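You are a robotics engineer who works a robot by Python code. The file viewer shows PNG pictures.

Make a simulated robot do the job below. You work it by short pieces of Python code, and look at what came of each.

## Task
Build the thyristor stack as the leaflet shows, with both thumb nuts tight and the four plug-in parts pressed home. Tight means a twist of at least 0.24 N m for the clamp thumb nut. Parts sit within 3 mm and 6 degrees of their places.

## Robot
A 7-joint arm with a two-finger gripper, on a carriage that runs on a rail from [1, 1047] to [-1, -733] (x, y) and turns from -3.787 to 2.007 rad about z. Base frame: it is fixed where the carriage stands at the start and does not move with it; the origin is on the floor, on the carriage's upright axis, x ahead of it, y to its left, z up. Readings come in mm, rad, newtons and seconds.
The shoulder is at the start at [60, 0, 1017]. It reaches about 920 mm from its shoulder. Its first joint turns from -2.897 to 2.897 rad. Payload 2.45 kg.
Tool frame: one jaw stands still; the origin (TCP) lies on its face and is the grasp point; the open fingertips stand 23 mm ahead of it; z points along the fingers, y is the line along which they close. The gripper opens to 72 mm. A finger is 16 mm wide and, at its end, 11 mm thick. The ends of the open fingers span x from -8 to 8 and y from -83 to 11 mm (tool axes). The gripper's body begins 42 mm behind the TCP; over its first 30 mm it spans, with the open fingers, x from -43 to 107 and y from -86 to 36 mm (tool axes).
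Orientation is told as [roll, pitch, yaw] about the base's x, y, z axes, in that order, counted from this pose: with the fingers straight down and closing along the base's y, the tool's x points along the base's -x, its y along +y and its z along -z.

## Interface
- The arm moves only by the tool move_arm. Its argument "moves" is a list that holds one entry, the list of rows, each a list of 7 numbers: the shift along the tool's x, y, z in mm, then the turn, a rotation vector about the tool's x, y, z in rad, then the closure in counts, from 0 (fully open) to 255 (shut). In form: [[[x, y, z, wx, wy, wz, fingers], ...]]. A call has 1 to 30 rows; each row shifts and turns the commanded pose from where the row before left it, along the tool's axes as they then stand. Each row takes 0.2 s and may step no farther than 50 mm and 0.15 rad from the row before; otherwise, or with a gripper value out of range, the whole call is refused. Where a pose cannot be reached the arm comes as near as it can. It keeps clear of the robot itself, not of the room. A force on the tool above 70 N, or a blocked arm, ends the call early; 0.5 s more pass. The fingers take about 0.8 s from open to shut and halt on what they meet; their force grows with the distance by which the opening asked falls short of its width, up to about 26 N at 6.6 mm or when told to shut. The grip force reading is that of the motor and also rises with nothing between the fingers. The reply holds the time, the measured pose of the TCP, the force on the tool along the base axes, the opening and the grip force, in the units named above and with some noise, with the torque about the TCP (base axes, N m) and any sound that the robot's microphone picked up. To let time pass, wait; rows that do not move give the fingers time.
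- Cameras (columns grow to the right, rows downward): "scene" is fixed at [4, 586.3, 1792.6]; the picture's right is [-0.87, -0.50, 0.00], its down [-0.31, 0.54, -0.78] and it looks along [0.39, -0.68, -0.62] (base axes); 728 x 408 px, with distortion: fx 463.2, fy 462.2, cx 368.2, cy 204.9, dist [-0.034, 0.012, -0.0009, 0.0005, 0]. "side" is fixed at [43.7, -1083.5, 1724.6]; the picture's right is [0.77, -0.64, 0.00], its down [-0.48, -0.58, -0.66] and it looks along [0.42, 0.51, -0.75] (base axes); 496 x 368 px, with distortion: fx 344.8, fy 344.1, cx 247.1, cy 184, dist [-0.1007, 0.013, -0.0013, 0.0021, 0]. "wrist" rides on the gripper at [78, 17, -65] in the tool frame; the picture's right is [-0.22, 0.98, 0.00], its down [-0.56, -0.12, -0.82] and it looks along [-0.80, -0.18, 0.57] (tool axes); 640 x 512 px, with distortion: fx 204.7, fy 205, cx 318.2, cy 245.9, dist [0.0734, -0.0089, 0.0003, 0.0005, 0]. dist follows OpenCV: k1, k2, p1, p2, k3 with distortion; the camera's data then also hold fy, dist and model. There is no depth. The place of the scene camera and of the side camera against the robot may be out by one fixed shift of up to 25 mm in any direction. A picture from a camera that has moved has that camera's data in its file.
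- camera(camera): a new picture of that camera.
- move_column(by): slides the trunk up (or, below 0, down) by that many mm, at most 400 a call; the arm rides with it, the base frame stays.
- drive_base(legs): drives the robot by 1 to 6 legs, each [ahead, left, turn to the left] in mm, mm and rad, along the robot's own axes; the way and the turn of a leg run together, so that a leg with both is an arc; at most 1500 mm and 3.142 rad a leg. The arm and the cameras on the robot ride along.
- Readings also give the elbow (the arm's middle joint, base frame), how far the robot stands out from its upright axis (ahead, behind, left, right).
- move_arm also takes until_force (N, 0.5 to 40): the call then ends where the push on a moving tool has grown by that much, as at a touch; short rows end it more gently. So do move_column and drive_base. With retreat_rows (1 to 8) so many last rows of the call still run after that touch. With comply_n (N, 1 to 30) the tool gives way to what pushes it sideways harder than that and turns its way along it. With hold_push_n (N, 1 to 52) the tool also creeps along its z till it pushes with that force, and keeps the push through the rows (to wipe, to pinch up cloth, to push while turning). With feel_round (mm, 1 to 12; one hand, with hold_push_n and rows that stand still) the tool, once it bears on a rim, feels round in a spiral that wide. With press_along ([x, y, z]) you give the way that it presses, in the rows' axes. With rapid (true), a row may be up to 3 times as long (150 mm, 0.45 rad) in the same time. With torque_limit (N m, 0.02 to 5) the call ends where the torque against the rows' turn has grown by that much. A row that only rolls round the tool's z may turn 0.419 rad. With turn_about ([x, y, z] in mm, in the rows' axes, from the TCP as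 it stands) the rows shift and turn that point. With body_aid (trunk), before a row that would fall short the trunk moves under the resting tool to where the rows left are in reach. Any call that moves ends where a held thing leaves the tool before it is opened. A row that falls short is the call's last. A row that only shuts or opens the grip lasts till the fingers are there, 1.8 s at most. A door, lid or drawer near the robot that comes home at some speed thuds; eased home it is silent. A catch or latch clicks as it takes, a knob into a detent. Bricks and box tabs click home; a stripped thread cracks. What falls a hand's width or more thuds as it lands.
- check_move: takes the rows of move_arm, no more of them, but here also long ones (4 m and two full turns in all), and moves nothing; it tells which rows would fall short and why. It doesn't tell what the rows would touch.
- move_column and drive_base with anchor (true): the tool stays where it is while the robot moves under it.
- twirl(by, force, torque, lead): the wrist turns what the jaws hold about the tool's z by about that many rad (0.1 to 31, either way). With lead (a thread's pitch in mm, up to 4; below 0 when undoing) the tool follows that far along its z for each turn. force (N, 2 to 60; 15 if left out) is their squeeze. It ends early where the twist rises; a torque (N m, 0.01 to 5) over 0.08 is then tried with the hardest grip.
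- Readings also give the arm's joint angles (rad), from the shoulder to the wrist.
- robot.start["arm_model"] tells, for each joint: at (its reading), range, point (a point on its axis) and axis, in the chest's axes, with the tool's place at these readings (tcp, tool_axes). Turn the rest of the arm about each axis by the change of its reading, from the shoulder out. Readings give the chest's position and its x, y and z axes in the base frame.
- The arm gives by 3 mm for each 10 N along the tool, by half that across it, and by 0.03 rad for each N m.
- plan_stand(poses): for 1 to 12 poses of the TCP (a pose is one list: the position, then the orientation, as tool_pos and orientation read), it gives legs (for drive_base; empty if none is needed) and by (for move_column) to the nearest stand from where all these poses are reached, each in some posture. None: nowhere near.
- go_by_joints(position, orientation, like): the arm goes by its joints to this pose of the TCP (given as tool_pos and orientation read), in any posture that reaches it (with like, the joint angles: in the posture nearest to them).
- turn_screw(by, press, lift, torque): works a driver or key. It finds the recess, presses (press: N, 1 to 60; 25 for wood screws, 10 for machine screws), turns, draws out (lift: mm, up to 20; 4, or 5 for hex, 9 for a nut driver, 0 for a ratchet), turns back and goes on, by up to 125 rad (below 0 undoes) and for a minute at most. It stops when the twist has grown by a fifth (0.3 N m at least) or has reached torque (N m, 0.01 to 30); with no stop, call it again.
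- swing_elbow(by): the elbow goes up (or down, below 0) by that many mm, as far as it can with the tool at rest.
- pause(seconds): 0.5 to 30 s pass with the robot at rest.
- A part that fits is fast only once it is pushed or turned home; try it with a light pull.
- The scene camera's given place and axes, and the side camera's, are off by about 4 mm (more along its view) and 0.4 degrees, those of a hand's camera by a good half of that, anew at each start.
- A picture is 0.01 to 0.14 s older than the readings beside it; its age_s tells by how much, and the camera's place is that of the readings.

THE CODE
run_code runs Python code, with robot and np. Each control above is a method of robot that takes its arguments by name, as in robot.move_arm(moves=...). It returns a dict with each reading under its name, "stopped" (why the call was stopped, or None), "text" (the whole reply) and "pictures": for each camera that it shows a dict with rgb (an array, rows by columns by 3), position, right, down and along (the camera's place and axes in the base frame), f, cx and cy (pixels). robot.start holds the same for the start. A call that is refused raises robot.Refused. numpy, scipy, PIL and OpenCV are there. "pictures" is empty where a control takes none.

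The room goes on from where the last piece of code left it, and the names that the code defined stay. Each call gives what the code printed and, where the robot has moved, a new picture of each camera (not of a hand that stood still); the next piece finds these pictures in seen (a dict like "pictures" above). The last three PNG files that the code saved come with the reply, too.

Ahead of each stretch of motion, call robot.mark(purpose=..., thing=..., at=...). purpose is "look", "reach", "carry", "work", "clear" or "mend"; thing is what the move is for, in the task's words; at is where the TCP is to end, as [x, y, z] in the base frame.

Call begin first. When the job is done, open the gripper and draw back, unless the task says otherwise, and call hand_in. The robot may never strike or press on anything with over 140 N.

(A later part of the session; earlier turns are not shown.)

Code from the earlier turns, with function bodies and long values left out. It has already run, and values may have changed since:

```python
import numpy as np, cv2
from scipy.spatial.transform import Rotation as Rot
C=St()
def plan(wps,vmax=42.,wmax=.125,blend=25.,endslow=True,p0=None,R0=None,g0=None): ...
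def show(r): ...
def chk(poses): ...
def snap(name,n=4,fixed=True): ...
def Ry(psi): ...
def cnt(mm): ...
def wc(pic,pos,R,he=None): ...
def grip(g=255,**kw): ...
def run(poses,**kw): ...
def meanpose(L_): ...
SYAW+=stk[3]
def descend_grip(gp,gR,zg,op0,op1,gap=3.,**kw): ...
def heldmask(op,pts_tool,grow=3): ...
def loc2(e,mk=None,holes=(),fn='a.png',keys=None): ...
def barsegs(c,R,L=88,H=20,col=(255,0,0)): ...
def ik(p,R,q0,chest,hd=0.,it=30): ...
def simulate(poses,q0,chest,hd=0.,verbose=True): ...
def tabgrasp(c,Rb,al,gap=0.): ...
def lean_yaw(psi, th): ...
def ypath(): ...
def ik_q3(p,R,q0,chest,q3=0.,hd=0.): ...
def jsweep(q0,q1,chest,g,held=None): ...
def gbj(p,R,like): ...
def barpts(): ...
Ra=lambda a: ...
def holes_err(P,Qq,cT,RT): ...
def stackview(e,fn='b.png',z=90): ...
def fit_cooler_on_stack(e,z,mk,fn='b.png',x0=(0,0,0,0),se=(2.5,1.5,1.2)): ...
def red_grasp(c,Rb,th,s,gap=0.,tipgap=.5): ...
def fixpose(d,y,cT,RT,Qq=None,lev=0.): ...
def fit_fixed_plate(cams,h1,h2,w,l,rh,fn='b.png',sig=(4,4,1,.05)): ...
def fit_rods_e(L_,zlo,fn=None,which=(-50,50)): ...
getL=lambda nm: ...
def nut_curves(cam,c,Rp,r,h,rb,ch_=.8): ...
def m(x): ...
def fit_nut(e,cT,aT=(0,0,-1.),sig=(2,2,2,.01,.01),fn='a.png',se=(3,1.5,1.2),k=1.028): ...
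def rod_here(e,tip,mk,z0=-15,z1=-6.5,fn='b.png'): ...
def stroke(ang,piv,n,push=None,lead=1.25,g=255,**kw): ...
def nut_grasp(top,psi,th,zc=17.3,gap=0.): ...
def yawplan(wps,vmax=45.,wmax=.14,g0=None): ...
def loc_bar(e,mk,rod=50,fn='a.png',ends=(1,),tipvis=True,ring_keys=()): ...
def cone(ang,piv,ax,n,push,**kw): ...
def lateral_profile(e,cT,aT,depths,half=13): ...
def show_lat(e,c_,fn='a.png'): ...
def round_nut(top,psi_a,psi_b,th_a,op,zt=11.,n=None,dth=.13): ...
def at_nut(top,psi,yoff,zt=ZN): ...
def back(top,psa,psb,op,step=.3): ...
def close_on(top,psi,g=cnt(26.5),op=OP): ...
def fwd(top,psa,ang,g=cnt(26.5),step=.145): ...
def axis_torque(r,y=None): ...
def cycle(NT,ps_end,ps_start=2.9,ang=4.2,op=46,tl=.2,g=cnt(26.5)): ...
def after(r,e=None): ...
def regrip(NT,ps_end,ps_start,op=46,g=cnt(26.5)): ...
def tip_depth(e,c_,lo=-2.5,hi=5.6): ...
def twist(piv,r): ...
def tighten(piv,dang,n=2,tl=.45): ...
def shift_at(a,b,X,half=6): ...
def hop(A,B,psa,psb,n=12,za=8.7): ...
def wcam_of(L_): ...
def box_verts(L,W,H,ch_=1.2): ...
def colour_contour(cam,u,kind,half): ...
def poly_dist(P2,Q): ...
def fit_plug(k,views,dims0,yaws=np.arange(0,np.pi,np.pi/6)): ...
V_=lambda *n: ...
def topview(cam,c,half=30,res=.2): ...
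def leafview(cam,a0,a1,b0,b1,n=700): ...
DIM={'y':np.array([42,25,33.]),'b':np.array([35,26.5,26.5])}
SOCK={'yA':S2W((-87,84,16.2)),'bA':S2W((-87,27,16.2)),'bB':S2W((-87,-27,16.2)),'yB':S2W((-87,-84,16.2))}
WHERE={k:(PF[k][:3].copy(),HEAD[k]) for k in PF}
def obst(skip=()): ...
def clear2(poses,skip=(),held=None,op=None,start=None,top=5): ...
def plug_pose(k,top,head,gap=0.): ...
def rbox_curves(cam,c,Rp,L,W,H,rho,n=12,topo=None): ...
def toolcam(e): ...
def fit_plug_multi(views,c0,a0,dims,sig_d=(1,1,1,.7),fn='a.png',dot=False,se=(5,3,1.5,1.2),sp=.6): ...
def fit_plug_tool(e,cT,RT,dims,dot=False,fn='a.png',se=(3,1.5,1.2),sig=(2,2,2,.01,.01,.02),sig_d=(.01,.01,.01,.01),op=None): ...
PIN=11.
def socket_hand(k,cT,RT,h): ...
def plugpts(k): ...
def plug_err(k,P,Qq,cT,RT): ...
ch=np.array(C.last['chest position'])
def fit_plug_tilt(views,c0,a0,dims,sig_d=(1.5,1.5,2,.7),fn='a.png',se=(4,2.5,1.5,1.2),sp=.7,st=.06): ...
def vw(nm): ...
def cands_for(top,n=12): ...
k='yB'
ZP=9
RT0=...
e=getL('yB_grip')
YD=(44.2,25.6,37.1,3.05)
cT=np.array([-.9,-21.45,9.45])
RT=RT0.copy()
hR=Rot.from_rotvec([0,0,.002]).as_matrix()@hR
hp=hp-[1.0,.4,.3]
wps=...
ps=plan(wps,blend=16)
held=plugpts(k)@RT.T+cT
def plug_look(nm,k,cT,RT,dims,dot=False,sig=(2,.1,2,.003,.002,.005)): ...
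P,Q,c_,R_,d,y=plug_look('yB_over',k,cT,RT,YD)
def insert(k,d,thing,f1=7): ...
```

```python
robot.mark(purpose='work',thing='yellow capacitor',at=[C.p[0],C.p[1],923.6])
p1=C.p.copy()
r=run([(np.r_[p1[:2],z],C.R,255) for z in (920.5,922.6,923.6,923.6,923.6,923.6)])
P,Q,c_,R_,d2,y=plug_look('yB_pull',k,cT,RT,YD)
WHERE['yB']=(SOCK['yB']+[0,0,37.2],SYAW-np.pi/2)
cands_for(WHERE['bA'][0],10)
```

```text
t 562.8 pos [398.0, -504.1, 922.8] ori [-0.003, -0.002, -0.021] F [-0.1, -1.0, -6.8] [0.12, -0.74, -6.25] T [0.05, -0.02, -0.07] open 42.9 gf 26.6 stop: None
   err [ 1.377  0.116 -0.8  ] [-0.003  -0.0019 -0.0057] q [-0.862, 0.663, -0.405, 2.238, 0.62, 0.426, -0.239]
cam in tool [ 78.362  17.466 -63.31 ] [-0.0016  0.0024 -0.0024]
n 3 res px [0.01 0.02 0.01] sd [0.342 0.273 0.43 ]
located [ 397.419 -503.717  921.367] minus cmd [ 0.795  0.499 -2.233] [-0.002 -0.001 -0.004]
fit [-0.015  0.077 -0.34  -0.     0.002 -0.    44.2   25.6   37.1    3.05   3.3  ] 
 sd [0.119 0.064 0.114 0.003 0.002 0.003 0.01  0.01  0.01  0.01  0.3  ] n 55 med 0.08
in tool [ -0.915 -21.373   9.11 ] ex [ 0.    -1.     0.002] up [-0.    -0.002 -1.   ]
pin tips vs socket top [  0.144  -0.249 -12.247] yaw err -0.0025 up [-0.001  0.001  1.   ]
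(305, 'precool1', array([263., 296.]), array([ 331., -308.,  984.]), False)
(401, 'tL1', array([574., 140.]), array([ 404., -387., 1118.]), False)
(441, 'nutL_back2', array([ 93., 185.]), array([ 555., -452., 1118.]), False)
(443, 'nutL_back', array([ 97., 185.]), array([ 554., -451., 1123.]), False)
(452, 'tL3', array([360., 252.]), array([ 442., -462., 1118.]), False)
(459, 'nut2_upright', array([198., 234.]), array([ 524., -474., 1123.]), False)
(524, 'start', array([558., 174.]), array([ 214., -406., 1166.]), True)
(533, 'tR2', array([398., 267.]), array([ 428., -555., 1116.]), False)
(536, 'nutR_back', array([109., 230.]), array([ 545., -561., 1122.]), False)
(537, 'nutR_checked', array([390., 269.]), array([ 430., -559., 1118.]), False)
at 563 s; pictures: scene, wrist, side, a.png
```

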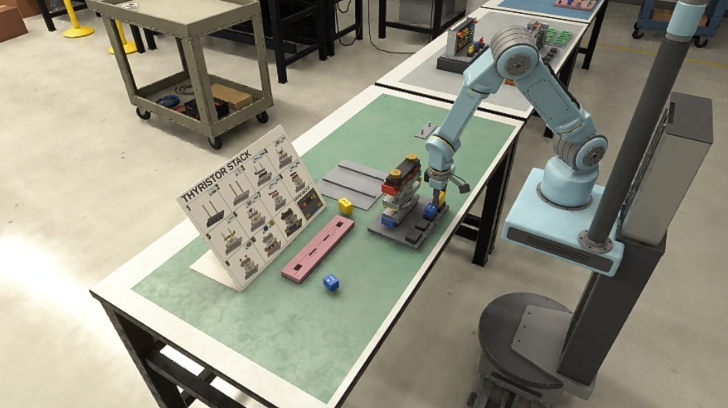

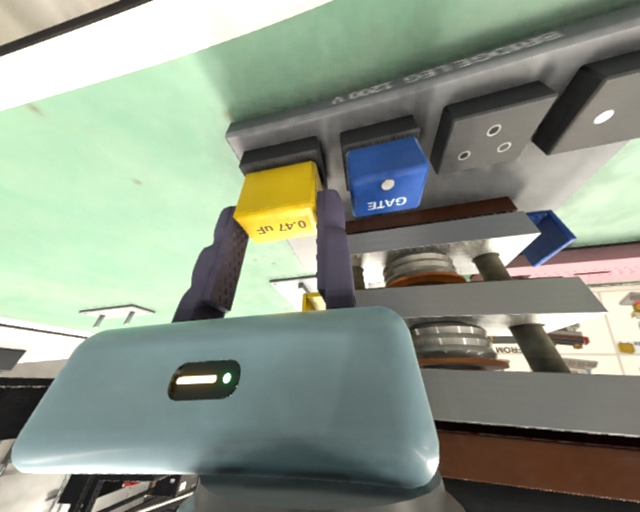

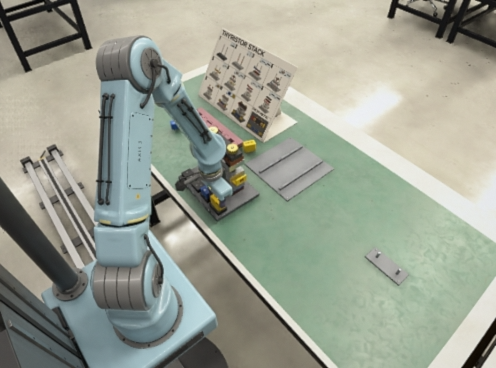

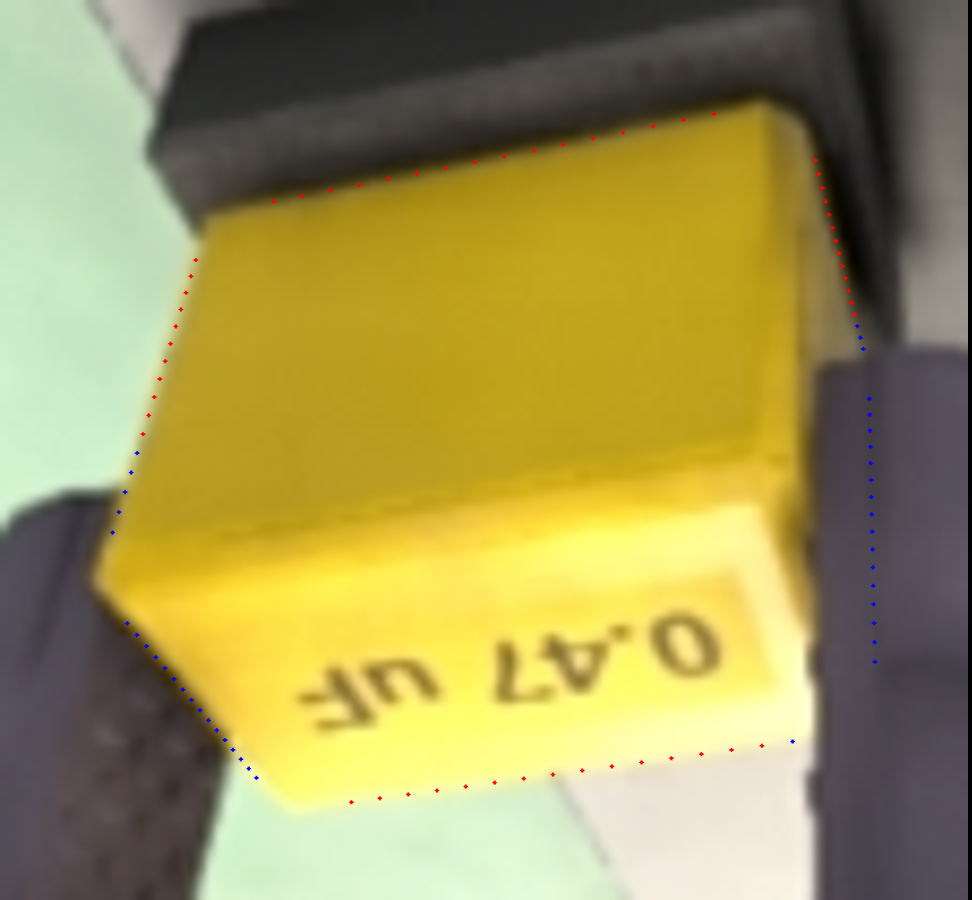

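```python
DIM['b']=np.array([36.,27.1,27.3]); BD=(36.,27.1,27.3,2.5)
def routes(D,verbose=True):
    ch2=ch+[0,D,0]; pS=np.array([389.,-502+D,956]); q=np.array(C.last['joint angles']); 
    q,_=simulate(plan([([389,-502,956],C.R,cnt(48))]),q,ch,verbose=False)
    global ZP
    ZP=7; gp,gR,psi=plug_pose('bA',*WHERE['bA'],gap=3.); psi-=2*np.pi
    w1=[([392,max(-280,pS[1]+30),956],Ry(-.35),cnt(44)),([455,-170,950],Ry(-1.2),cnt(43)),(gp+[0,0,48],Ry(psi),cnt(43)),(gp+[0,0,38],Ry(psi),cnt(43))]
    ps=plan(w1,p0=pS,R0=C.R,g0=cnt(48)); clear2(ps,start=(pS,C.R,cnt(48))); q,_=simulate(ps+[(gp,Ry(psi),0)],q,ch2)
    hp,hR=socket_hand('bA',np.array([-.5,-17.45,7.5]),RT0,PIN+6)
    w2=[(gp+[-3,-3,35],Ry(psi),255),([450,-175,945],Ry(-1.15),255),([392,-290,948],Ry(-.25),255),([393,-375,944],hR,255),(hp+[0,0,6],hR,255),(hp,hR,255)]
    ps=plan(w2,p0=gp,R0=Ry(psi),g0=255); clear2(ps,skip=('bA',),held=plugpts('bA')@RT0.T+[-.5,-17.45,7.5],op=35,start=(gp,Ry(psi),255)); q,_=simulate(ps+[(hp-[0,0,17],hR,0)],q,ch2)
    ZP=9; gy,gRy,psy=plug_pose('yA',*WHERE['yA'],gap=3.)
    w3=[(hp+[-3,0,20],hR,cnt(42)),([398,-280,955],hR,cnt(46)),([470,-215,958],Ry(.35),cnt(50)),([600,-235,958],Ry(.9),cnt(50)),([632,-320,950],Ry(psy),cnt(50)),(gy+[0,0,44],gRy,cnt(50)),(gy+[0,0,36],gRy,cnt(50))]
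    ps=plan(w3,p0=hp,R0=hR,g0=cnt(42)); clear2(ps+[(gy,gRy,cnt(50))],skip=('yA',),start=(hp,hR,cnt(42))); q,_=simulate(ps+[(gy,gRy,0)],q,ch2)
for D in (140,220,300): print('D',D); routes(D)
```

```text
D 140
clear: [(('fixed', 'bA'), 22.2), (('moving', 'bA'), 22.4), (('box', 'stack'), 28.4), (('box', 'ins'), 30.3), (('box', 'tabL2'), 34.2)]
q end [-1.184  1.362 -1.025  1.057  0.679  1.45   1.825] min [-1.307  0.601 -1.043  1.057  0.521  0.558 -0.104] max [-1.011  1.362 -0.528  2.217  0.679  1.512  1.825] err 0.0 arm-rod 79.9 end 236.3
clear: [(('moving', 'bB'), 5.7), (('held', 'sockets'), 6.0), (('box', 'stack'), 16.0), (('held', 'bB'), 18.0), (('box', 'ins'), 19.0)]
q end [-0.774  0.668 -0.38   2.28   0.709  0.375 -0.384] min [-1.312  0.617 -1.034  1.082  0.577  0.375 -0.384] max [-0.774  1.325 -0.38   2.28   0.709  1.473  1.811] err 0.0 arm-rod 37.5 end 37.5
clear: [(('moving', 'bB'), 6.9), (('box', 'stack'), 16.7), (('cam', 'nipples'), 18.6), (('cam', 'tabL2'), 19.2), (('box', 'ins'), 19.7)]
q end [-0.472  0.984 -0.215  1.428  0.029  0.883 -1.269] min [-1.128  0.605 -0.573  1.281 -0.03   0.485 -1.282] max [-0.472  0.984 -0.215  2.272  0.6    1.108 -0.087] err 0.0 arm-rod 57.8 end 80.6
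D 220
clear: [(('fixed', 'bA'), 22.2), (('moving', 'bA'), 22.4), (('body', 'stack'), 50.9), (('body', 'ins'), 53.7), (('moving', 'sockets'), 56.6)]
q end [-1.192  1.268 -0.997  1.369  0.748  1.303  1.631] min [-1.248  0.592 -1.025  1.369  0.526  0.543 -0.126] max [-0.988  1.268 -0.523  2.235  0.748  1.362  1.631] err 0.0 arm-rod 115.5 end 240.3
clear: [(('moving', 'bB'), 5.7), (('held', 'sockets'), 6.0), (('box', 'stack'), 16.0), (('held', 'bB'), 18.0), (('box', 'ins'), 19.0)]
q end [-0.51   0.628 -0.298  2.374  0.759  0.273 -0.598] min [-1.249  0.567 -1.01   1.388  0.638  0.273 -0.598] max [-0.51   1.231 -0.298  2.374  0.759  1.325  1.625] err 0.0 arm-rod 37.5 end 37.5
clear: [(('moving', 'bB'), 6.9), (('box', 'stack'), 16.7), (('cam', 'nipples'), 18.6), (('cam', 'tabL2'), 19.2), (('box', 'ins'), 19.7)]
q end [-0.343  0.941 -0.205  1.532  0.048  0.809 -1.387] min [-0.98   0.559 -0.55   1.46  -0.007  0.398 -1.398] max [-0.343  0.941 -0.205  2.37   0.643  0.989 -0.257] err 0.0 arm-rod 57.8 end 84.8
D 300
clear: [(('fixed', 'bA'), 22.2), (('moving', 'bA'), 22.4), (('body', 'bA'), 87.0), (('body', 'tabL2'), 89.3), (('box', 'bA'), 91.5)]
q end [-1.144  1.191 -0.969  1.593  0.808  1.182  1.448] min [-1.169  0.592 -1.008  1.593  0.526  0.543 -0.126] max [-0.988  1.191 -0.523  2.235  0.808  1.239  1.459] err 0.0 arm-rod 175.7 end 240.3
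clear: [(('moving', 'bB'), 5.7), (('held', 'sockets'), 6.0), (('box', 'stack'), 16.0), (('held', 'bB'), 18.0), (('box', 'ins'), 19.0)]
q end [-0.243  0.612 -0.249  2.412  0.768  0.224 -0.816] min [-1.167  0.535 -0.987  1.61   0.664  0.224 -0.816] max [-0.243  1.153 -0.249  2.417  0.771  1.204  1.448] err 0.0 arm-rod 37.5 end 37.5
clear: [(('moving', 'bB'), 6.9), (('box', 'stack'), 16.7), (('cam', 'nipples'), 18.6), (('cam', 'tabL2'), 19.2), (('box', 'ins'), 19.7)]
q end [-0.205  0.919 -0.199  1.585  0.057  0.771 -1.518] min [-0.803  0.529 -0.52   1.554  0.006  0.354 -1.529] max [-0.205  0.919 -0.199  2.414  0.657  0.91  -0.456] err 0.0 arm-rod 57.8 end 84.8
at 563 s; pictures: none, as the robot has not moved
```

```python
p0=np.array([C.p[0]+.4,C.p[1]+1.8,921.8]); g1=cnt(48.5)
robot.mark(purpose='clear',thing='yellow capacitor',at=[378,-502,958])
r=run([(np.r_[C.p[:2]+[.4,.3],921.8],C.R,g1),(p0,C.R,g1)])
if r['opening']>46.5:
    ps=plan([(p0+[-1,0,20],C.R,g1),([378,-500,958],C.R,cnt(46))],blend=6); clear2(ps); r=run(ps)
    e=snap('yB_left',fixed=False)
    robot.mark(purpose='reach',thing='blue gate block',at=list(plug_pose('bA',*WHERE['bA'])[0]))
    r=robot.drive_base(legs=[[0,200,0]]); show(r); print(r['text'])
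    e=snap('after_drive')
```

```text
t 563.9 pos [398.9, -502.6, 921.4] ori [-0.003, -0.002, -0.021] F [0.7, 0.1, 0.5]  T [-0.01, -0.01, 0.01] open 48.9 gf 0.1 stop: None
   err [ 1.877 -0.184 -0.4  ] [-0.003  -0.0019 -0.0057] q [-0.869, 0.665, -0.408, 2.232, 0.616, 0.431, -0.232]
clear: [(('fixed', 'yB'), 0.5), (('moving', 'yB'), 4.0), (('fixed', 'bB'), 4.5), (('box', 'stack'), 16.9), (('box', 'ins'), 19.9)]
t 565.2 pos [378.4, -499.8, 958.4] ori [-0.001, -0.002, -0.021] F [0.3, -0.5, -0.6]  T [-0.01, -0.01, 0.0] open 46.0 gf 0.1 stop: None
   err [0.4 0.2 0.4] [-0.001  -0.002  -0.0057] q [-0.976, 0.571, -0.497, 2.272, 0.522, 0.503, -0.159]
cam in tool [ 77.471  18.11  -64.073] [ 0.0011  0.0019 -0.0034]
t 567.0 pos [379.5, -300.4, 959.1] ori [-0.001, -0.002, -0.021] F [0.5, 0.4, 0.6]  T [0.04, -0.01, -0.01] open 46.0 gf 0.1 stop: None
time: 567.0
tool_pos: [379.5, -300.4, 959.1]
orientation: [-0.001, -0.002, -0.021]
contact_force: [0.5, 0.4, 0.6]
torque: [0.04, -0.01, -0.01]
opening: 46.0
grasp_force: 0.1
joint angles: [-0.974, 0.571, -0.497, 2.272, 0.522, 0.503, -0.159]
elbow: [213.7, -314.9, 1422.3]
trunk travel left (down, up): [-580.0, 10.0]
robot x, y, heading: [0.4, -511.6, 0.002]
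stands out: [431.0, 228.0, 1767.0, 434.0]
chest position: [-0.6, -509.6, 1098.3]
chest axes: [[1.0, 0.0042, 0.0001], [-0.0042, 1.0, -0.0002], [-0.0001, 0.0002, 1.0]]
cam in tool [ 77.755  17.305 -63.473] [ 0.0029  0.0029 -0.0021]
at 567 s; pictures: scene, wrist, side
```

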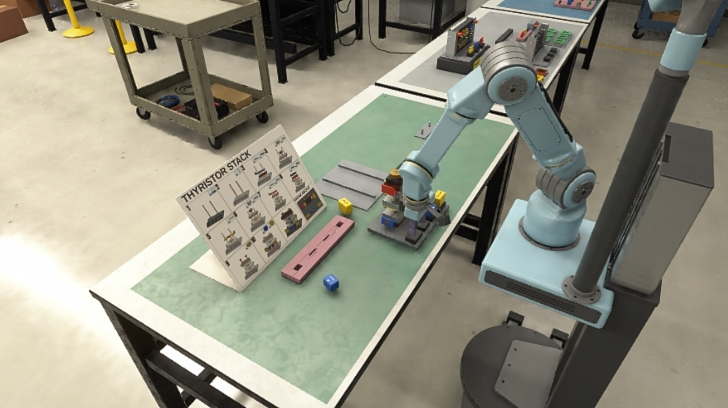

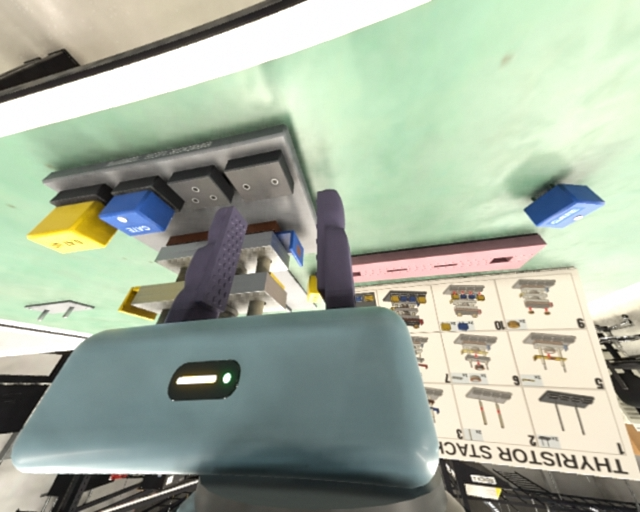

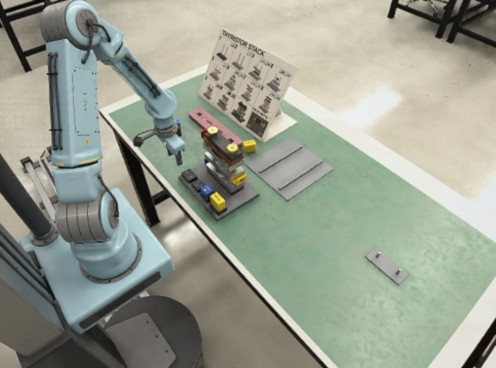

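```python
ch=np.array([-.3,-509.6,1097.]); C.p=C.p+[.3,199.6,0]
e=getL('after_drive'); loc2(e,keys=['s1a','s1b','s2a','s2b','s2c'])
k='bA'; ZP=7; gp,gR,psi=plug_pose('bA',*WHERE['bA'],gap=3.); psi-=2*np.pi
w1=[([395,-255,956],Ry(-.35),cnt(44)),([455,-165,948],Ry(-1.2),cnt(43)),(gp+[-2,-3,47],Ry(psi+.06),cnt(43)),(gp+[0,0,37],Ry(psi),cnt(43))]
ps=plan(w1); clear2(ps); chk(ps); simulate(ps,C.last['joint angles'],ch)
r=run(ps); e=snap('pre_bA')
p_,R_=meanpose(e); e['cam']=wc(e['w'],p_,R_)
c,a,x=fit_plug_multi([vw('pre_bA'),vw('after_drive')],*WHERE['bA'],BD,sig_d=(.2,.4,.4,.3),dot=True); print(c,a)
```

```text
n 5 res px [0.1  0.04 0.08 0.06 0.05] sd [0.326 0.233 0.385]
located [ 378.746 -300.443  957.515] minus cmd [ 0.446 -0.043 -0.485] [-0.003 -0.    -0.004]
clear: [(('fixed', 'bA'), 21.2), (('moving', 'bA'), 21.4), (('box', 'tabL2'), 56.5), (('moving', 'sockets'), 57.5), (('body', 'stack'), 59.6)]
17 every row is in reach
q end [-1.203  1.235 -1.021  1.305  0.671  1.384  1.678] min [-1.265  0.587 -1.021  1.305  0.532  0.531 -0.1  ] max [-1.007  1.235 -0.517  2.248  0.671  1.384  1.678] err 0.0 arm-rod 111.6 end 244.9
t 571.5 pos [532.7, -97.5, 921.4] ori [0.003, -0.002, -1.976] F [0.8, -0.5, 0.2]  T [0.02, 0.01, 0.0] open 43.6 gf 0.0 stop: None
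   err [ 1.583 -3.358  0.326] [-0.003  -0.002  -0.0036] q [-1.19, 1.227, -1.005, 1.307, 0.658, 1.37, 1.689]
cam in tool [ 79.24   17.288 -63.407] [ 0.0014  0.0026 -0.0029]
fit [ 1.963 -0.09   0.327  0.048 36.135 27.812 26.681  3.012  7.764  3.191 -1.86   1.639 -1.339] 
 sd [0.138 0.116 0.241 0.004 0.112 0.158 0.136 0.198 0.096 0.056 0.426 0.391 0.248] n 170 med 0.13
[513.751 -86.023 877.401] 2.7875528814913215
at 572 s; pictures: scene, wrist, side, a.png
```

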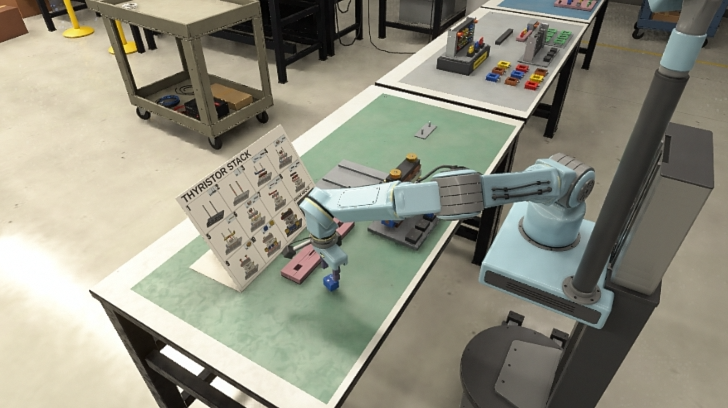

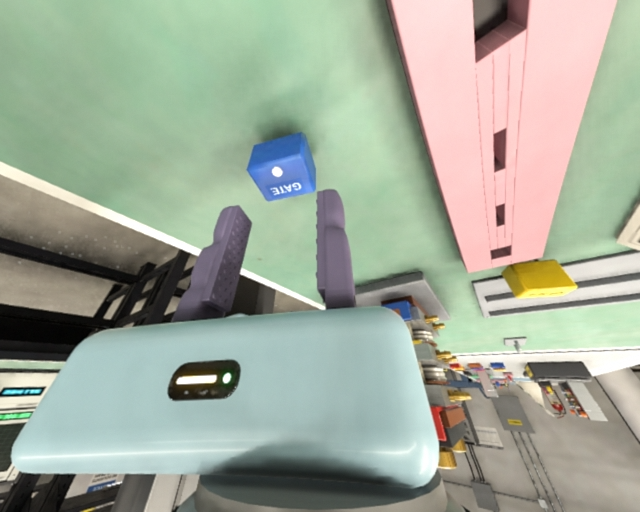

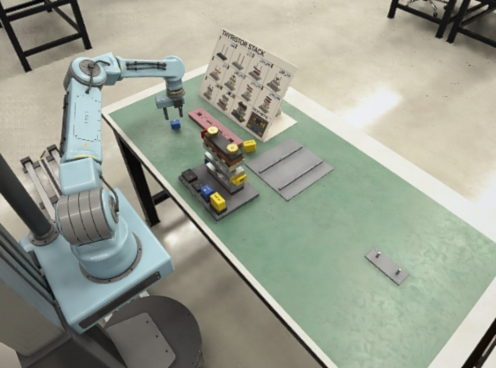

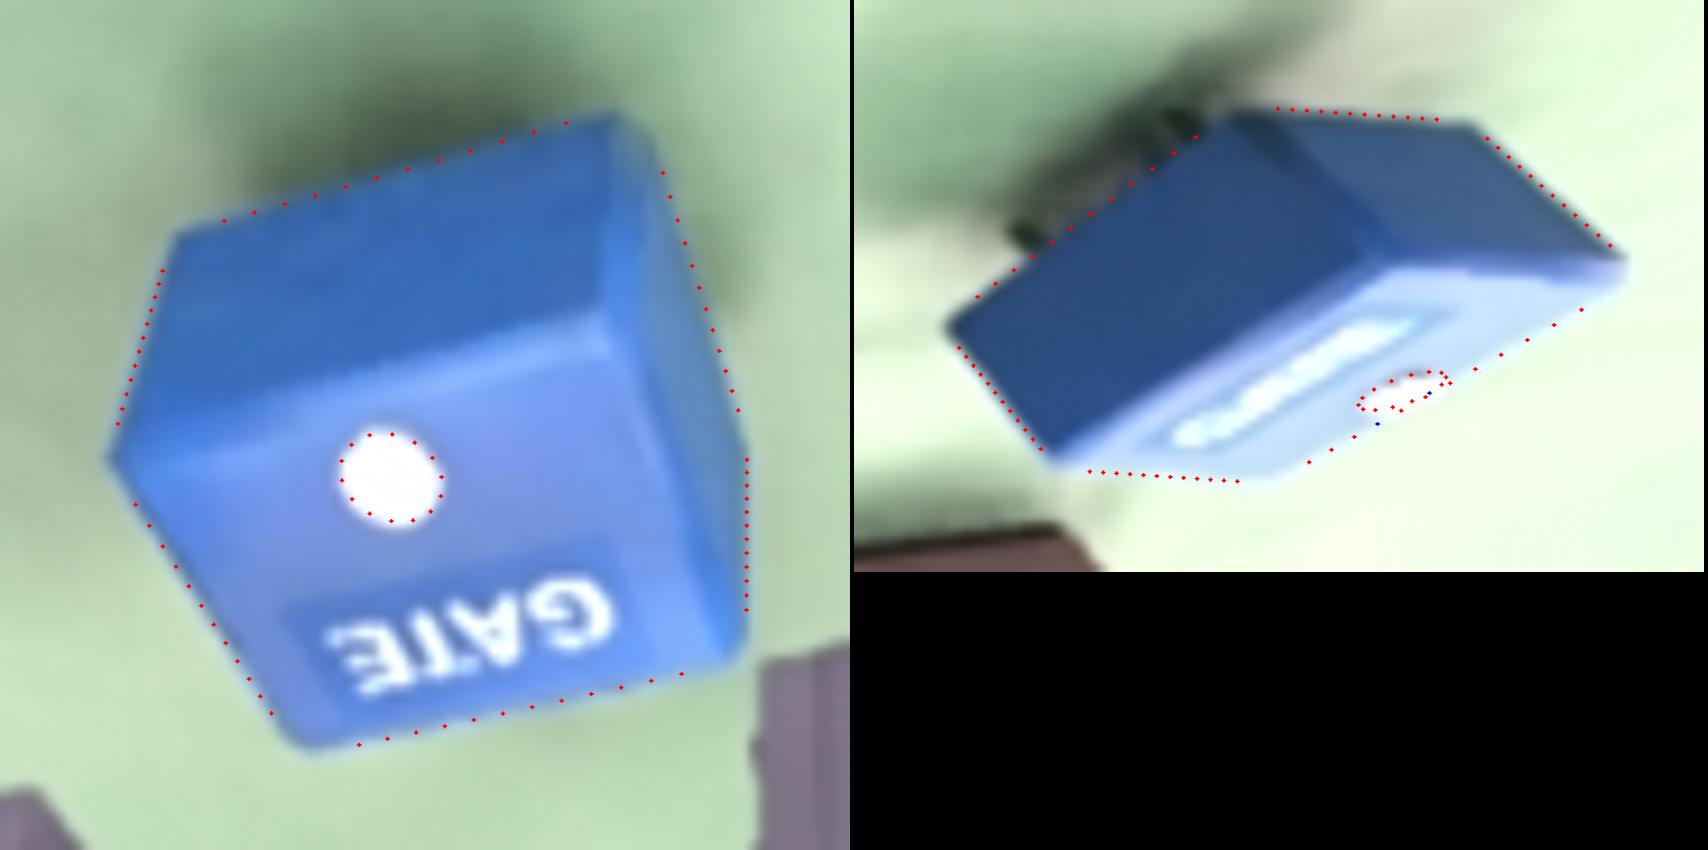

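```python
WHERE['bA']=(c,a); top,head=WHERE[k]
off=p_-C.p; print('off',off)
gp,gR,psi=plug_pose(k,top,head); gR=(C.R@R_.T)@gR; gp=gp-off*[1,1,.5]; print(gp,psi)
robot.mark(purpose='reach',thing='blue gate block',at=list(gp))
r=descend_grip(gp,gR,gp[2],43,38.8,gap=3.,until_force=4)
if not r['stopped']:
    r=grip(255); e=snap('bA_grip',fixed=False)
    cT,RT=fit_plug_tool(e,np.array([0,-r['opening']/2,ZP]),RT0,BD,dot=True,sig=(2,.1,2,.01,.003,.005),sig_d=(.2,.3,.3,.3))
    e2=getL('bB_pull'); fit_plug_tool(e2,np.array([0,-17.45,ZP]),RT0,BD,dot=True,sig=(2,.1,2,.01,.003,.005),sig_d=(.2,.3,.3,.3),fn='b.png')
```

```text
off [ 2.049 -2.821 -0.561]
[528.585 -89.443 884.682] 4.358349208286218
t 573.5 pos [531.3, -92.1, 883.7] ori [0.001, -0.004, -1.93] F [0.9, 0.4, -0.5]  T [-0.02, 0.01, -0.01] open 38.9 gf 0.0 stop: None
   err [ 2.621 -2.623 -0.982] [-0.0057 -0.0014 -0.0073] q [-1.187, 1.288, -0.986, 1.292, 0.717, 1.325, 1.655]
t 574.1 pos [531.0, -91.9, 883.9] ori [0.001, -0.004, -1.93] F [0.0, -0.2, -0.3] [-0.48, 0.28, 0.65] T [-0.01, 0.0, -0.01] open 35.2 gf 25.3 stop: None
   err [ 2.321 -2.423 -0.782] [-0.0057 -0.0014 -0.0073] q [-1.187, 1.288, -0.986, 1.292, 0.717, 1.325, 1.655]
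cam in tool [ 77.996  17.039 -66.396] [-0.0001  0.0039 -0.0051]
fit [-1.035  0.008  0.415 -0.004 -0.     0.    36.097 27.084 27.112  2.57   3.191] 
 sd [0.24  0.091 0.238 0.004 0.002 0.004 0.129 0.231 0.181 0.22  0.059] n 61 med 0.07
in tool [ -1.035 -17.592   7.415] ex [-0. -1. -0.] up [-0.004  0.    -1.   ]
fit [-0.212  0.031  0.244 -0.012 -0.001 -0.003 36.311 27.012 26.98   2.451  3.038] 
 sd [0.23  0.091 0.23  0.004 0.002 0.004 0.128 0.239 0.183 0.218 0.051] n 61 med 0.07
in tool [ -0.212 -17.419   7.244] ex [ 0.003 -1.    -0.001] up [-0.012  0.001 -1.   ]
at 574 s; pictures: scene, wrist, side, a.png, b.png
```

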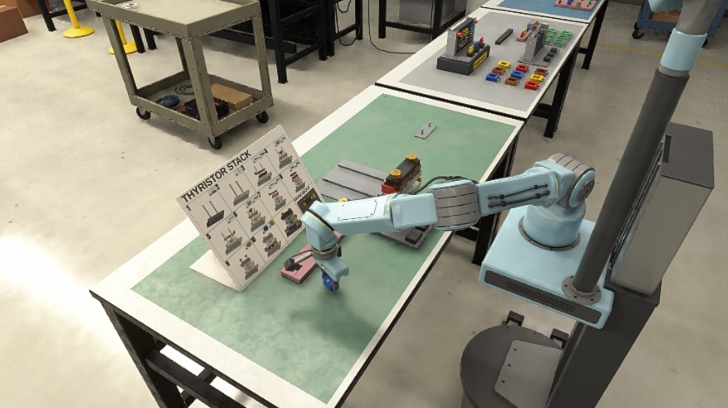

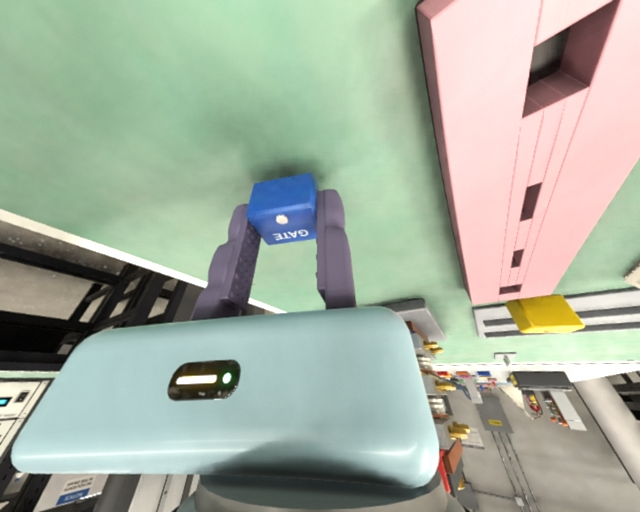

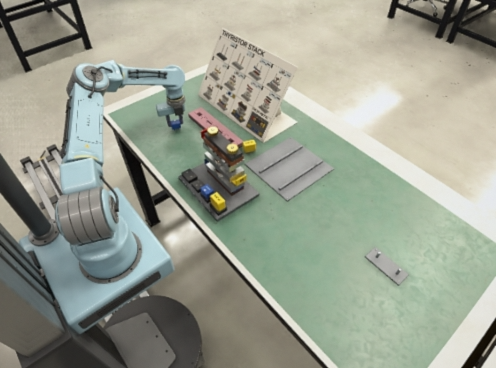

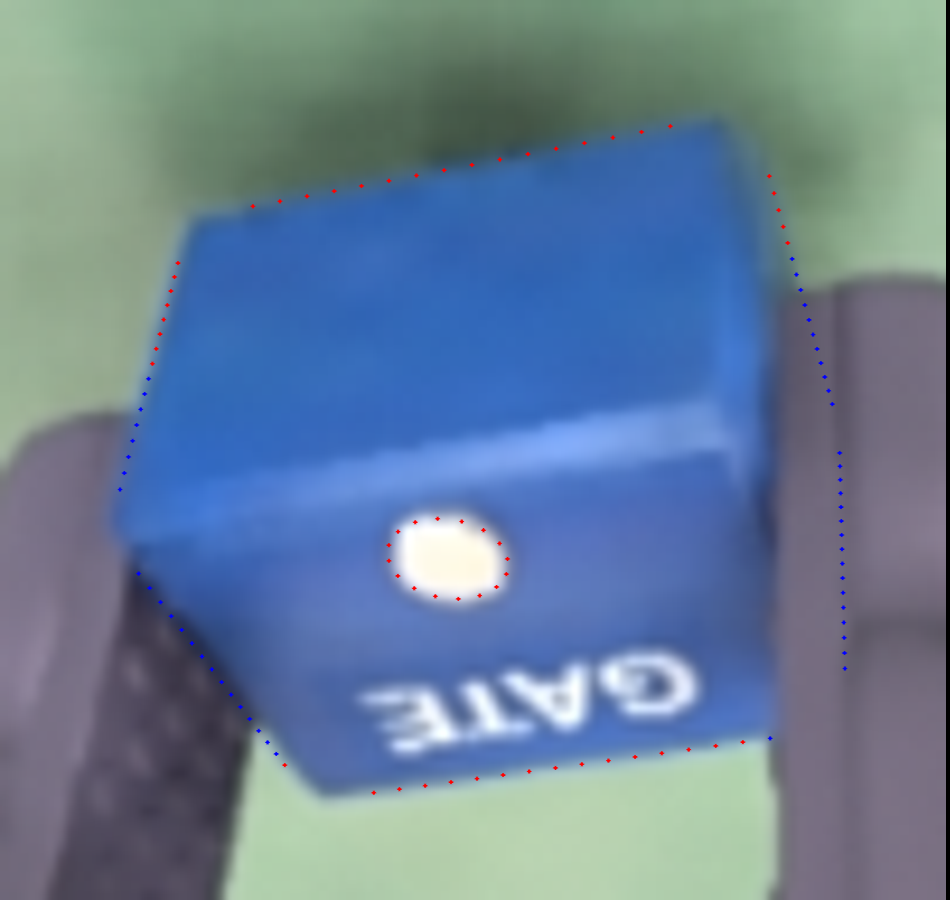

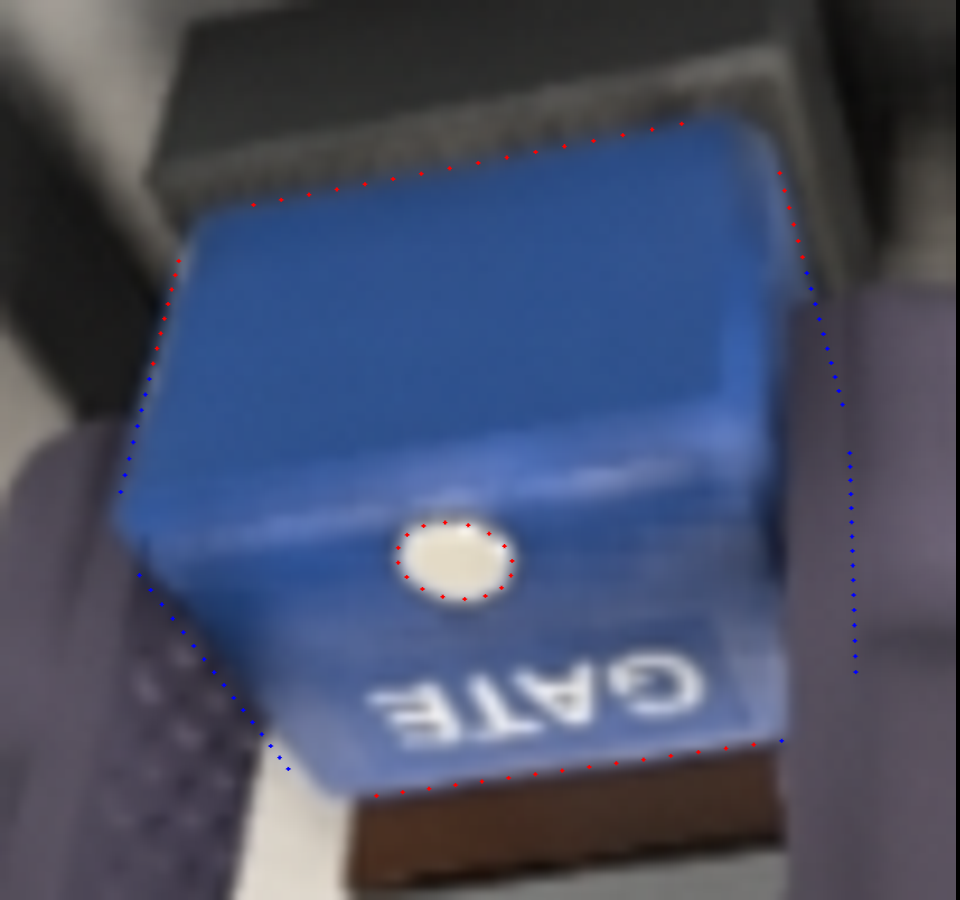

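```python
DIM['b']=np.array([36.,27.1,27.1]); BD=(36.1,27.05,27.1,2.5)
RT=RT0.copy(); hp,hR=socket_hand(k,cT,RT,PIN+7.5); hR=Rot.from_rotvec([.003,.001,.004]).as_matrix()@hR; hp=hp-[.7,.3,-.3]; print(hp)
gp=C.p.copy()
w2=[(gp+[-3,-3,35],C.R,255),([450,-175,945],Ry(-1.15),255),([392,-290,950],Ry(-.25),255),([395,-380,947],hR,255),(hp+[0,0,8],hR,255),(hp,hR,255)]
ps=plan(w2,blend=16); clear2(ps,skip=(k,),held=plugpts(k)@RT.T+cT,op=35.2); chk(ps); simulate(ps,C.last['joint angles'],ch)
robot.mark(purpose='carry',thing='blue gate block',at=list(hp-[0,0,PIN+7.5]))
r=run(ps)
P,Q,c_,R_,d,y=plug_look('bA_over',k,cT,RT,BD,dot=True)
```

```text
[ 398.295 -396.629  929.671]
clear: [(('moving', 'bB'), 6.0), (('held', 'sockets'), 7.7), (('box', 'stack'), 17.1), (('held', 'bB'), 17.7), (('box', 'ins'), 20.1)]
19 every row is in reach
q end [-0.619  0.595 -0.365  2.359  0.676  0.345 -0.501] min [-1.263  0.572 -0.995  1.312  0.612  0.345 -0.501] max [-0.619  1.247 -0.365  2.359  0.687  1.348  1.644] err 0.0 arm-rod 48.4 end 48.4
t 578.3 pos [399.8, -397.8, 930.2] ori [-0.001, 0.001, -0.02] F [0.4, 0.3, -0.3]  T [-0.01, 0.0, -0.04] open 35.2 gf 25.5 stop: None
   err [ 1.505 -1.171  0.529] [-0.004   0.     -0.0067] q [-0.604, 0.595, -0.354, 2.356, 0.646, 0.339, -0.464]
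cam in tool [ 77.936  17.782 -63.74 ] [ 0.0014  0.0034 -0.003 ]
n 2 res px [0.1  0.08] sd [0.347 0.149 0.465]
located [ 398.49  -396.911  928.673] minus cmd [ 0.195 -0.282 -0.998] [-0.005  0.002 -0.004]
fit [ 0.388  0.105 -0.56  -0.004 -0.001 -0.003 36.102 27.05  27.1    2.5    3.05 ] 
 sd [0.113 0.062 0.114 0.002 0.002 0.003 0.01  0.01  0.01  0.01  0.057] n 61 med 0.14
in tool [ -0.647 -17.487   6.854] ex [ 0.003 -1.    -0.001] up [-0.004  0.001 -1.   ]
pin tips vs socket top [-1.197 -0.601  7.398] yaw err -0.0032 up [0.007 0.003 1.   ]
at 578 s; pictures: scene, wrist, side, a.png
```

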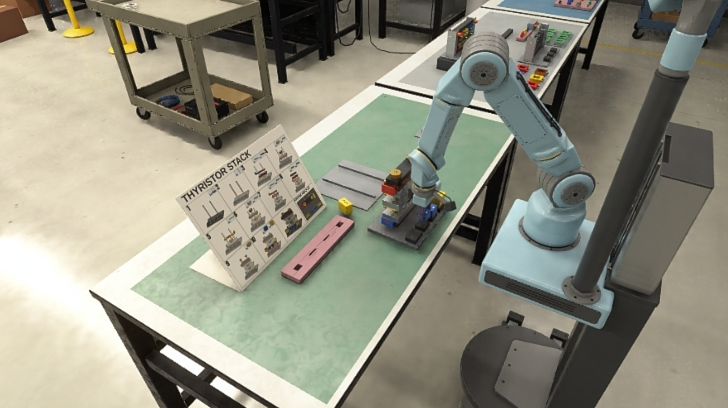

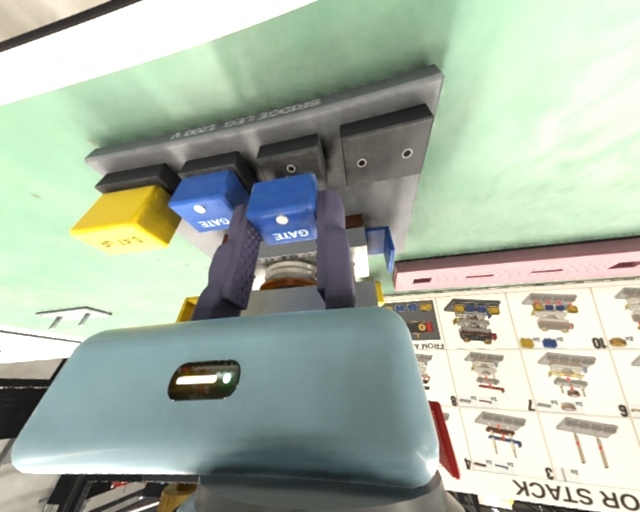

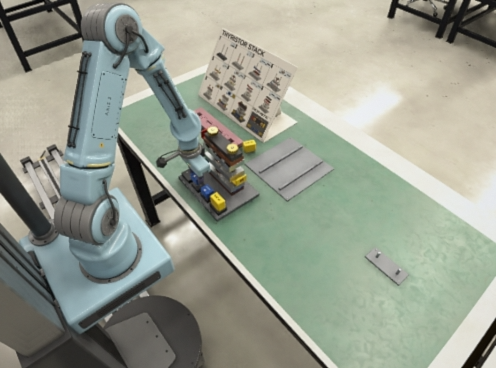

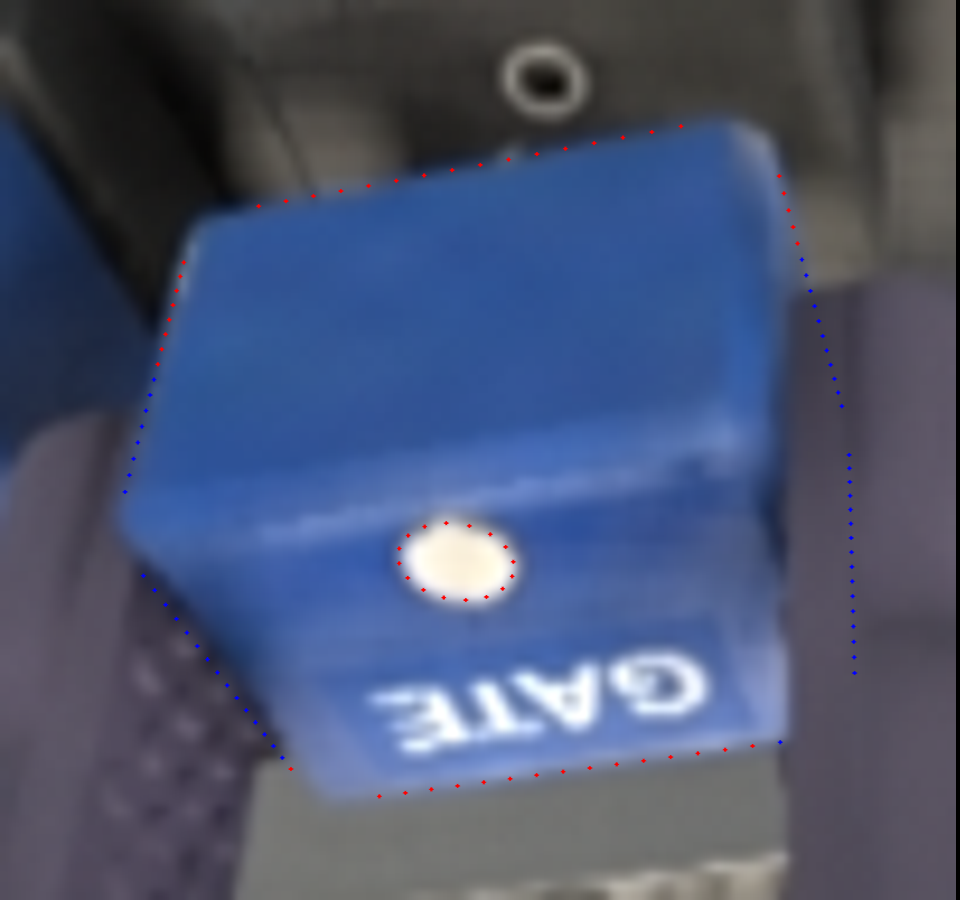

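```python
r,zt,ok=insert(k,d-[-.35,-.2,0],'blue gate block')
P,Q,c_,R_,d2,y=plug_look('bA_in',k,cT,RT,BD,dot=True)
```

```text
touch z 922.2734454081565
t 579.8 pos [400.2, -396.7, 917.0] ori [-0.003, -0.001, -0.02] F [0.3, 0.3, 2.5]  T [-0.03, -0.03, 0.04] open 35.2 gf 25.6 stop: None
   err [ 1.059 -0.471  0.227] [-0.006  -0.0019 -0.0067] q [-0.569, 0.623, -0.309, 2.354, 0.682, 0.297, -0.478]
t 581.4 pos [400.7, -397.4, 909.0] ori [0.002, -0.004, -0.018] F [0.6, 1.0, 10.3]  T [-0.12, -0.04, 0.05] open 35.2 gf 25.6 stop: None
   >> ['heard: snap']
   err [ 1.559 -1.171  3.227] [-0.0011 -0.005  -0.0047] q [-0.532, 0.639, -0.265, 2.356, 0.714, 0.258, -0.492]
cam in tool [ 77.666  17.732 -65.976] [ 0.0011  0.0039 -0.0024]
n 2 res px [0.1  0.09] sd [0.322 0.119 0.369]
located [ 399.297 -396.426  909.228] minus cmd [ 0.155 -0.197  3.454] [-0.002 -0.003 -0.003]
fit [ 0.364  0.085 -0.575 -0.003 -0.001 -0.004 36.102 27.05  27.099  2.5    3.064] 
 sd [0.114 0.063 0.115 0.002 0.002 0.003 0.01  0.01  0.01  0.01  0.059] n 60 med 0.12
in tool [ -0.671 -17.507   6.84 ] ex [ 0.004 -1.    -0.001] up [-0.003  0.001 -1.   ]
pin tips vs socket top [ -0.053  -0.008 -12.086] yaw err -0.003 up [0.001 0.    1.   ]
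at 581 s; pictures: scene, wrist, side, a.png
```

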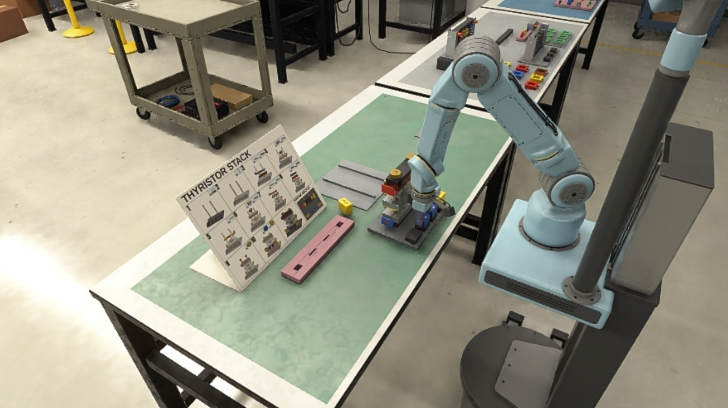

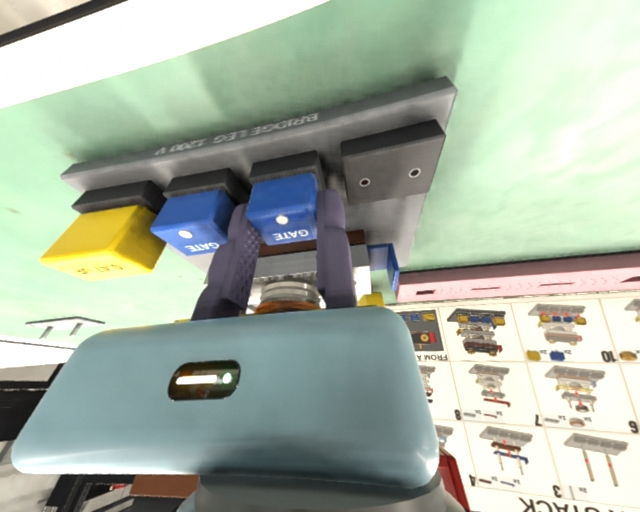

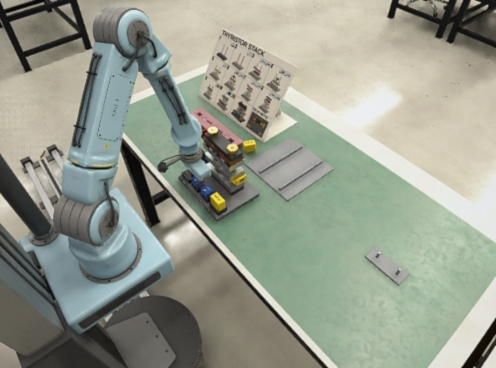

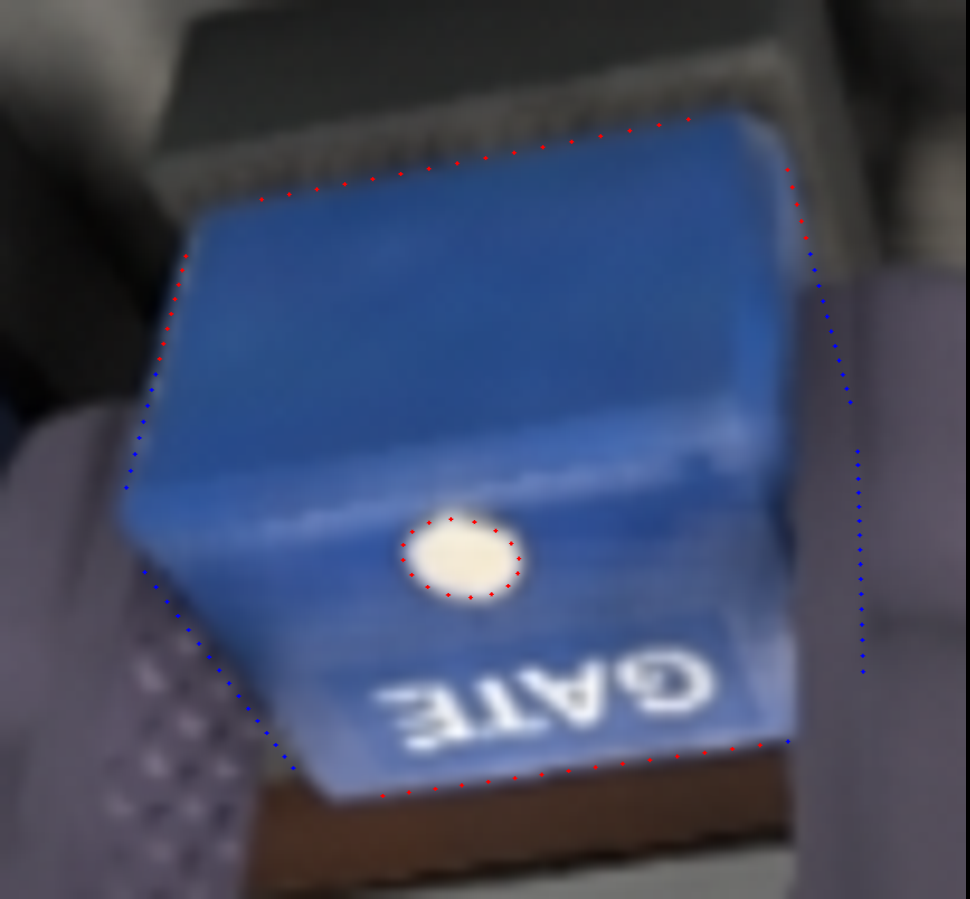

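```python
robot.mark(purpose='work',thing='blue gate block',at=[C.p[0],C.p[1],911.2])
p1=C.p.copy()
r=run([(np.r_[p1[:2],z],C.R,255) for z in (908.3,910.3,911.2,911.2,911.2,911.2)])
P,Q,c_,R_,d2,y=plug_look('bA_pull',k,cT,RT,BD,dot=True)
WHERE['bA']=(SOCK['bA']+[0,0,27.],SYAW-np.pi/2)
ZP=9; gy,gRy,psy=plug_pose('yA',*WHERE['yA'],gap=3.); print(gy,psy)
p0=np.array([C.p[0]+.2,C.p[1]+2.,909.6]); g1=cnt(39.6)
w3=[(p0+[-1,0,26],C.R,g1),([394,-365,950],C.R,cnt(42)),([400,-275,955],Ry(.05),cnt(46)),([470,-215,958],Ry(.38),cnt(50)),([600,-232,958],Ry(.9),cnt(50)),([634,-318,950],Ry(psy),cnt(50)),(gy+[1,4,45],gRy,cnt(50)),(gy+[0,0,36],gRy,cnt(50))]
ps=plan(w3,p0=p0,R0=C.R,g0=g1,blend=14); print(len(ps)); clear2(ps+[(gy,gRy,cnt(50))],skip=('yA',),start=(p0,C.R,g1),top=14); simulate(ps+[(gy,gRy,0)],C.last['joint angles'],ch);
```

```text
t 582.6 pos [400.8, -397.6, 909.2] ori [0.006, 0.001, -0.018] F [0.0, -2.1, -6.9] [-0.06, -1.03, -7.31] T [0.08, 0.01, -0.01] open 35.2 gf 25.8 stop: None
   err [ 1.659 -1.371 -2.   ] [ 0.003  -0.0001 -0.0047] q [-0.525, 0.637, -0.262, 2.356, 0.712, 0.264, -0.496]
cam in tool [ 78.185  17.394 -66.119] [ 0.0007  0.0034 -0.0038]
n 2 res px [0.09 0.08] sd [0.316 0.12  0.368]
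located [ 399.61  -396.61   909.277] minus cmd [ 0.469 -0.381 -1.923] [ 0.002  0.002 -0.002]
fit [ 0.389  0.078 -0.607 -0.003 -0.001 -0.004 36.102 27.05  27.099  2.5    3.02 ] 
 sd [0.113 0.063 0.115 0.002 0.002 0.003 0.01  0.01  0.01  0.01  0.057] n 60 med 0.13
in tool [ -0.646 -17.515   6.808] ex [ 0.004 -1.    -0.001] up [-0.003  0.001 -1.   ]
pin tips vs socket top [  0.027  -0.002 -12.08 ] yaw err -0.0025 up [ 0.006 -0.004  1.   ]
[ 627.328 -363.966  896.9  ] 1.1967963267948964
16
clear: [(('moving', 'bA'), 0.5), (('fixed', 'bA'), 2.3), (('moving', 'bB'), 3.7), (('box', 'stack'), 16.4), (('moving', 'sockets'), 16.9), (('fixed', 'sockets'), 17.1), (('cam', 'nipples'), 18.6), (('box', 'ins'), 19.4), (('body', 'tabL2'), 19.9), (('link6', 'ins'), 19.9), (('cam', 'tabL2'), 21.1), (('link6', 'bar'), 24.0), (('flange', 'stack'), 24.5), (('box', 'bar'), 24.7)]
q end [-0.358  0.95  -0.174  1.512  0.009  0.813 -1.324] min [-0.981  0.564 -0.499  1.416 -0.047  0.343 -1.337] max [-0.358  0.95  -0.174  2.354  0.644  1.007 -0.206] err 0.0 arm-rod 48.7 end 84.8
at 583 s; pictures: scene, wrist, side, a.png
```

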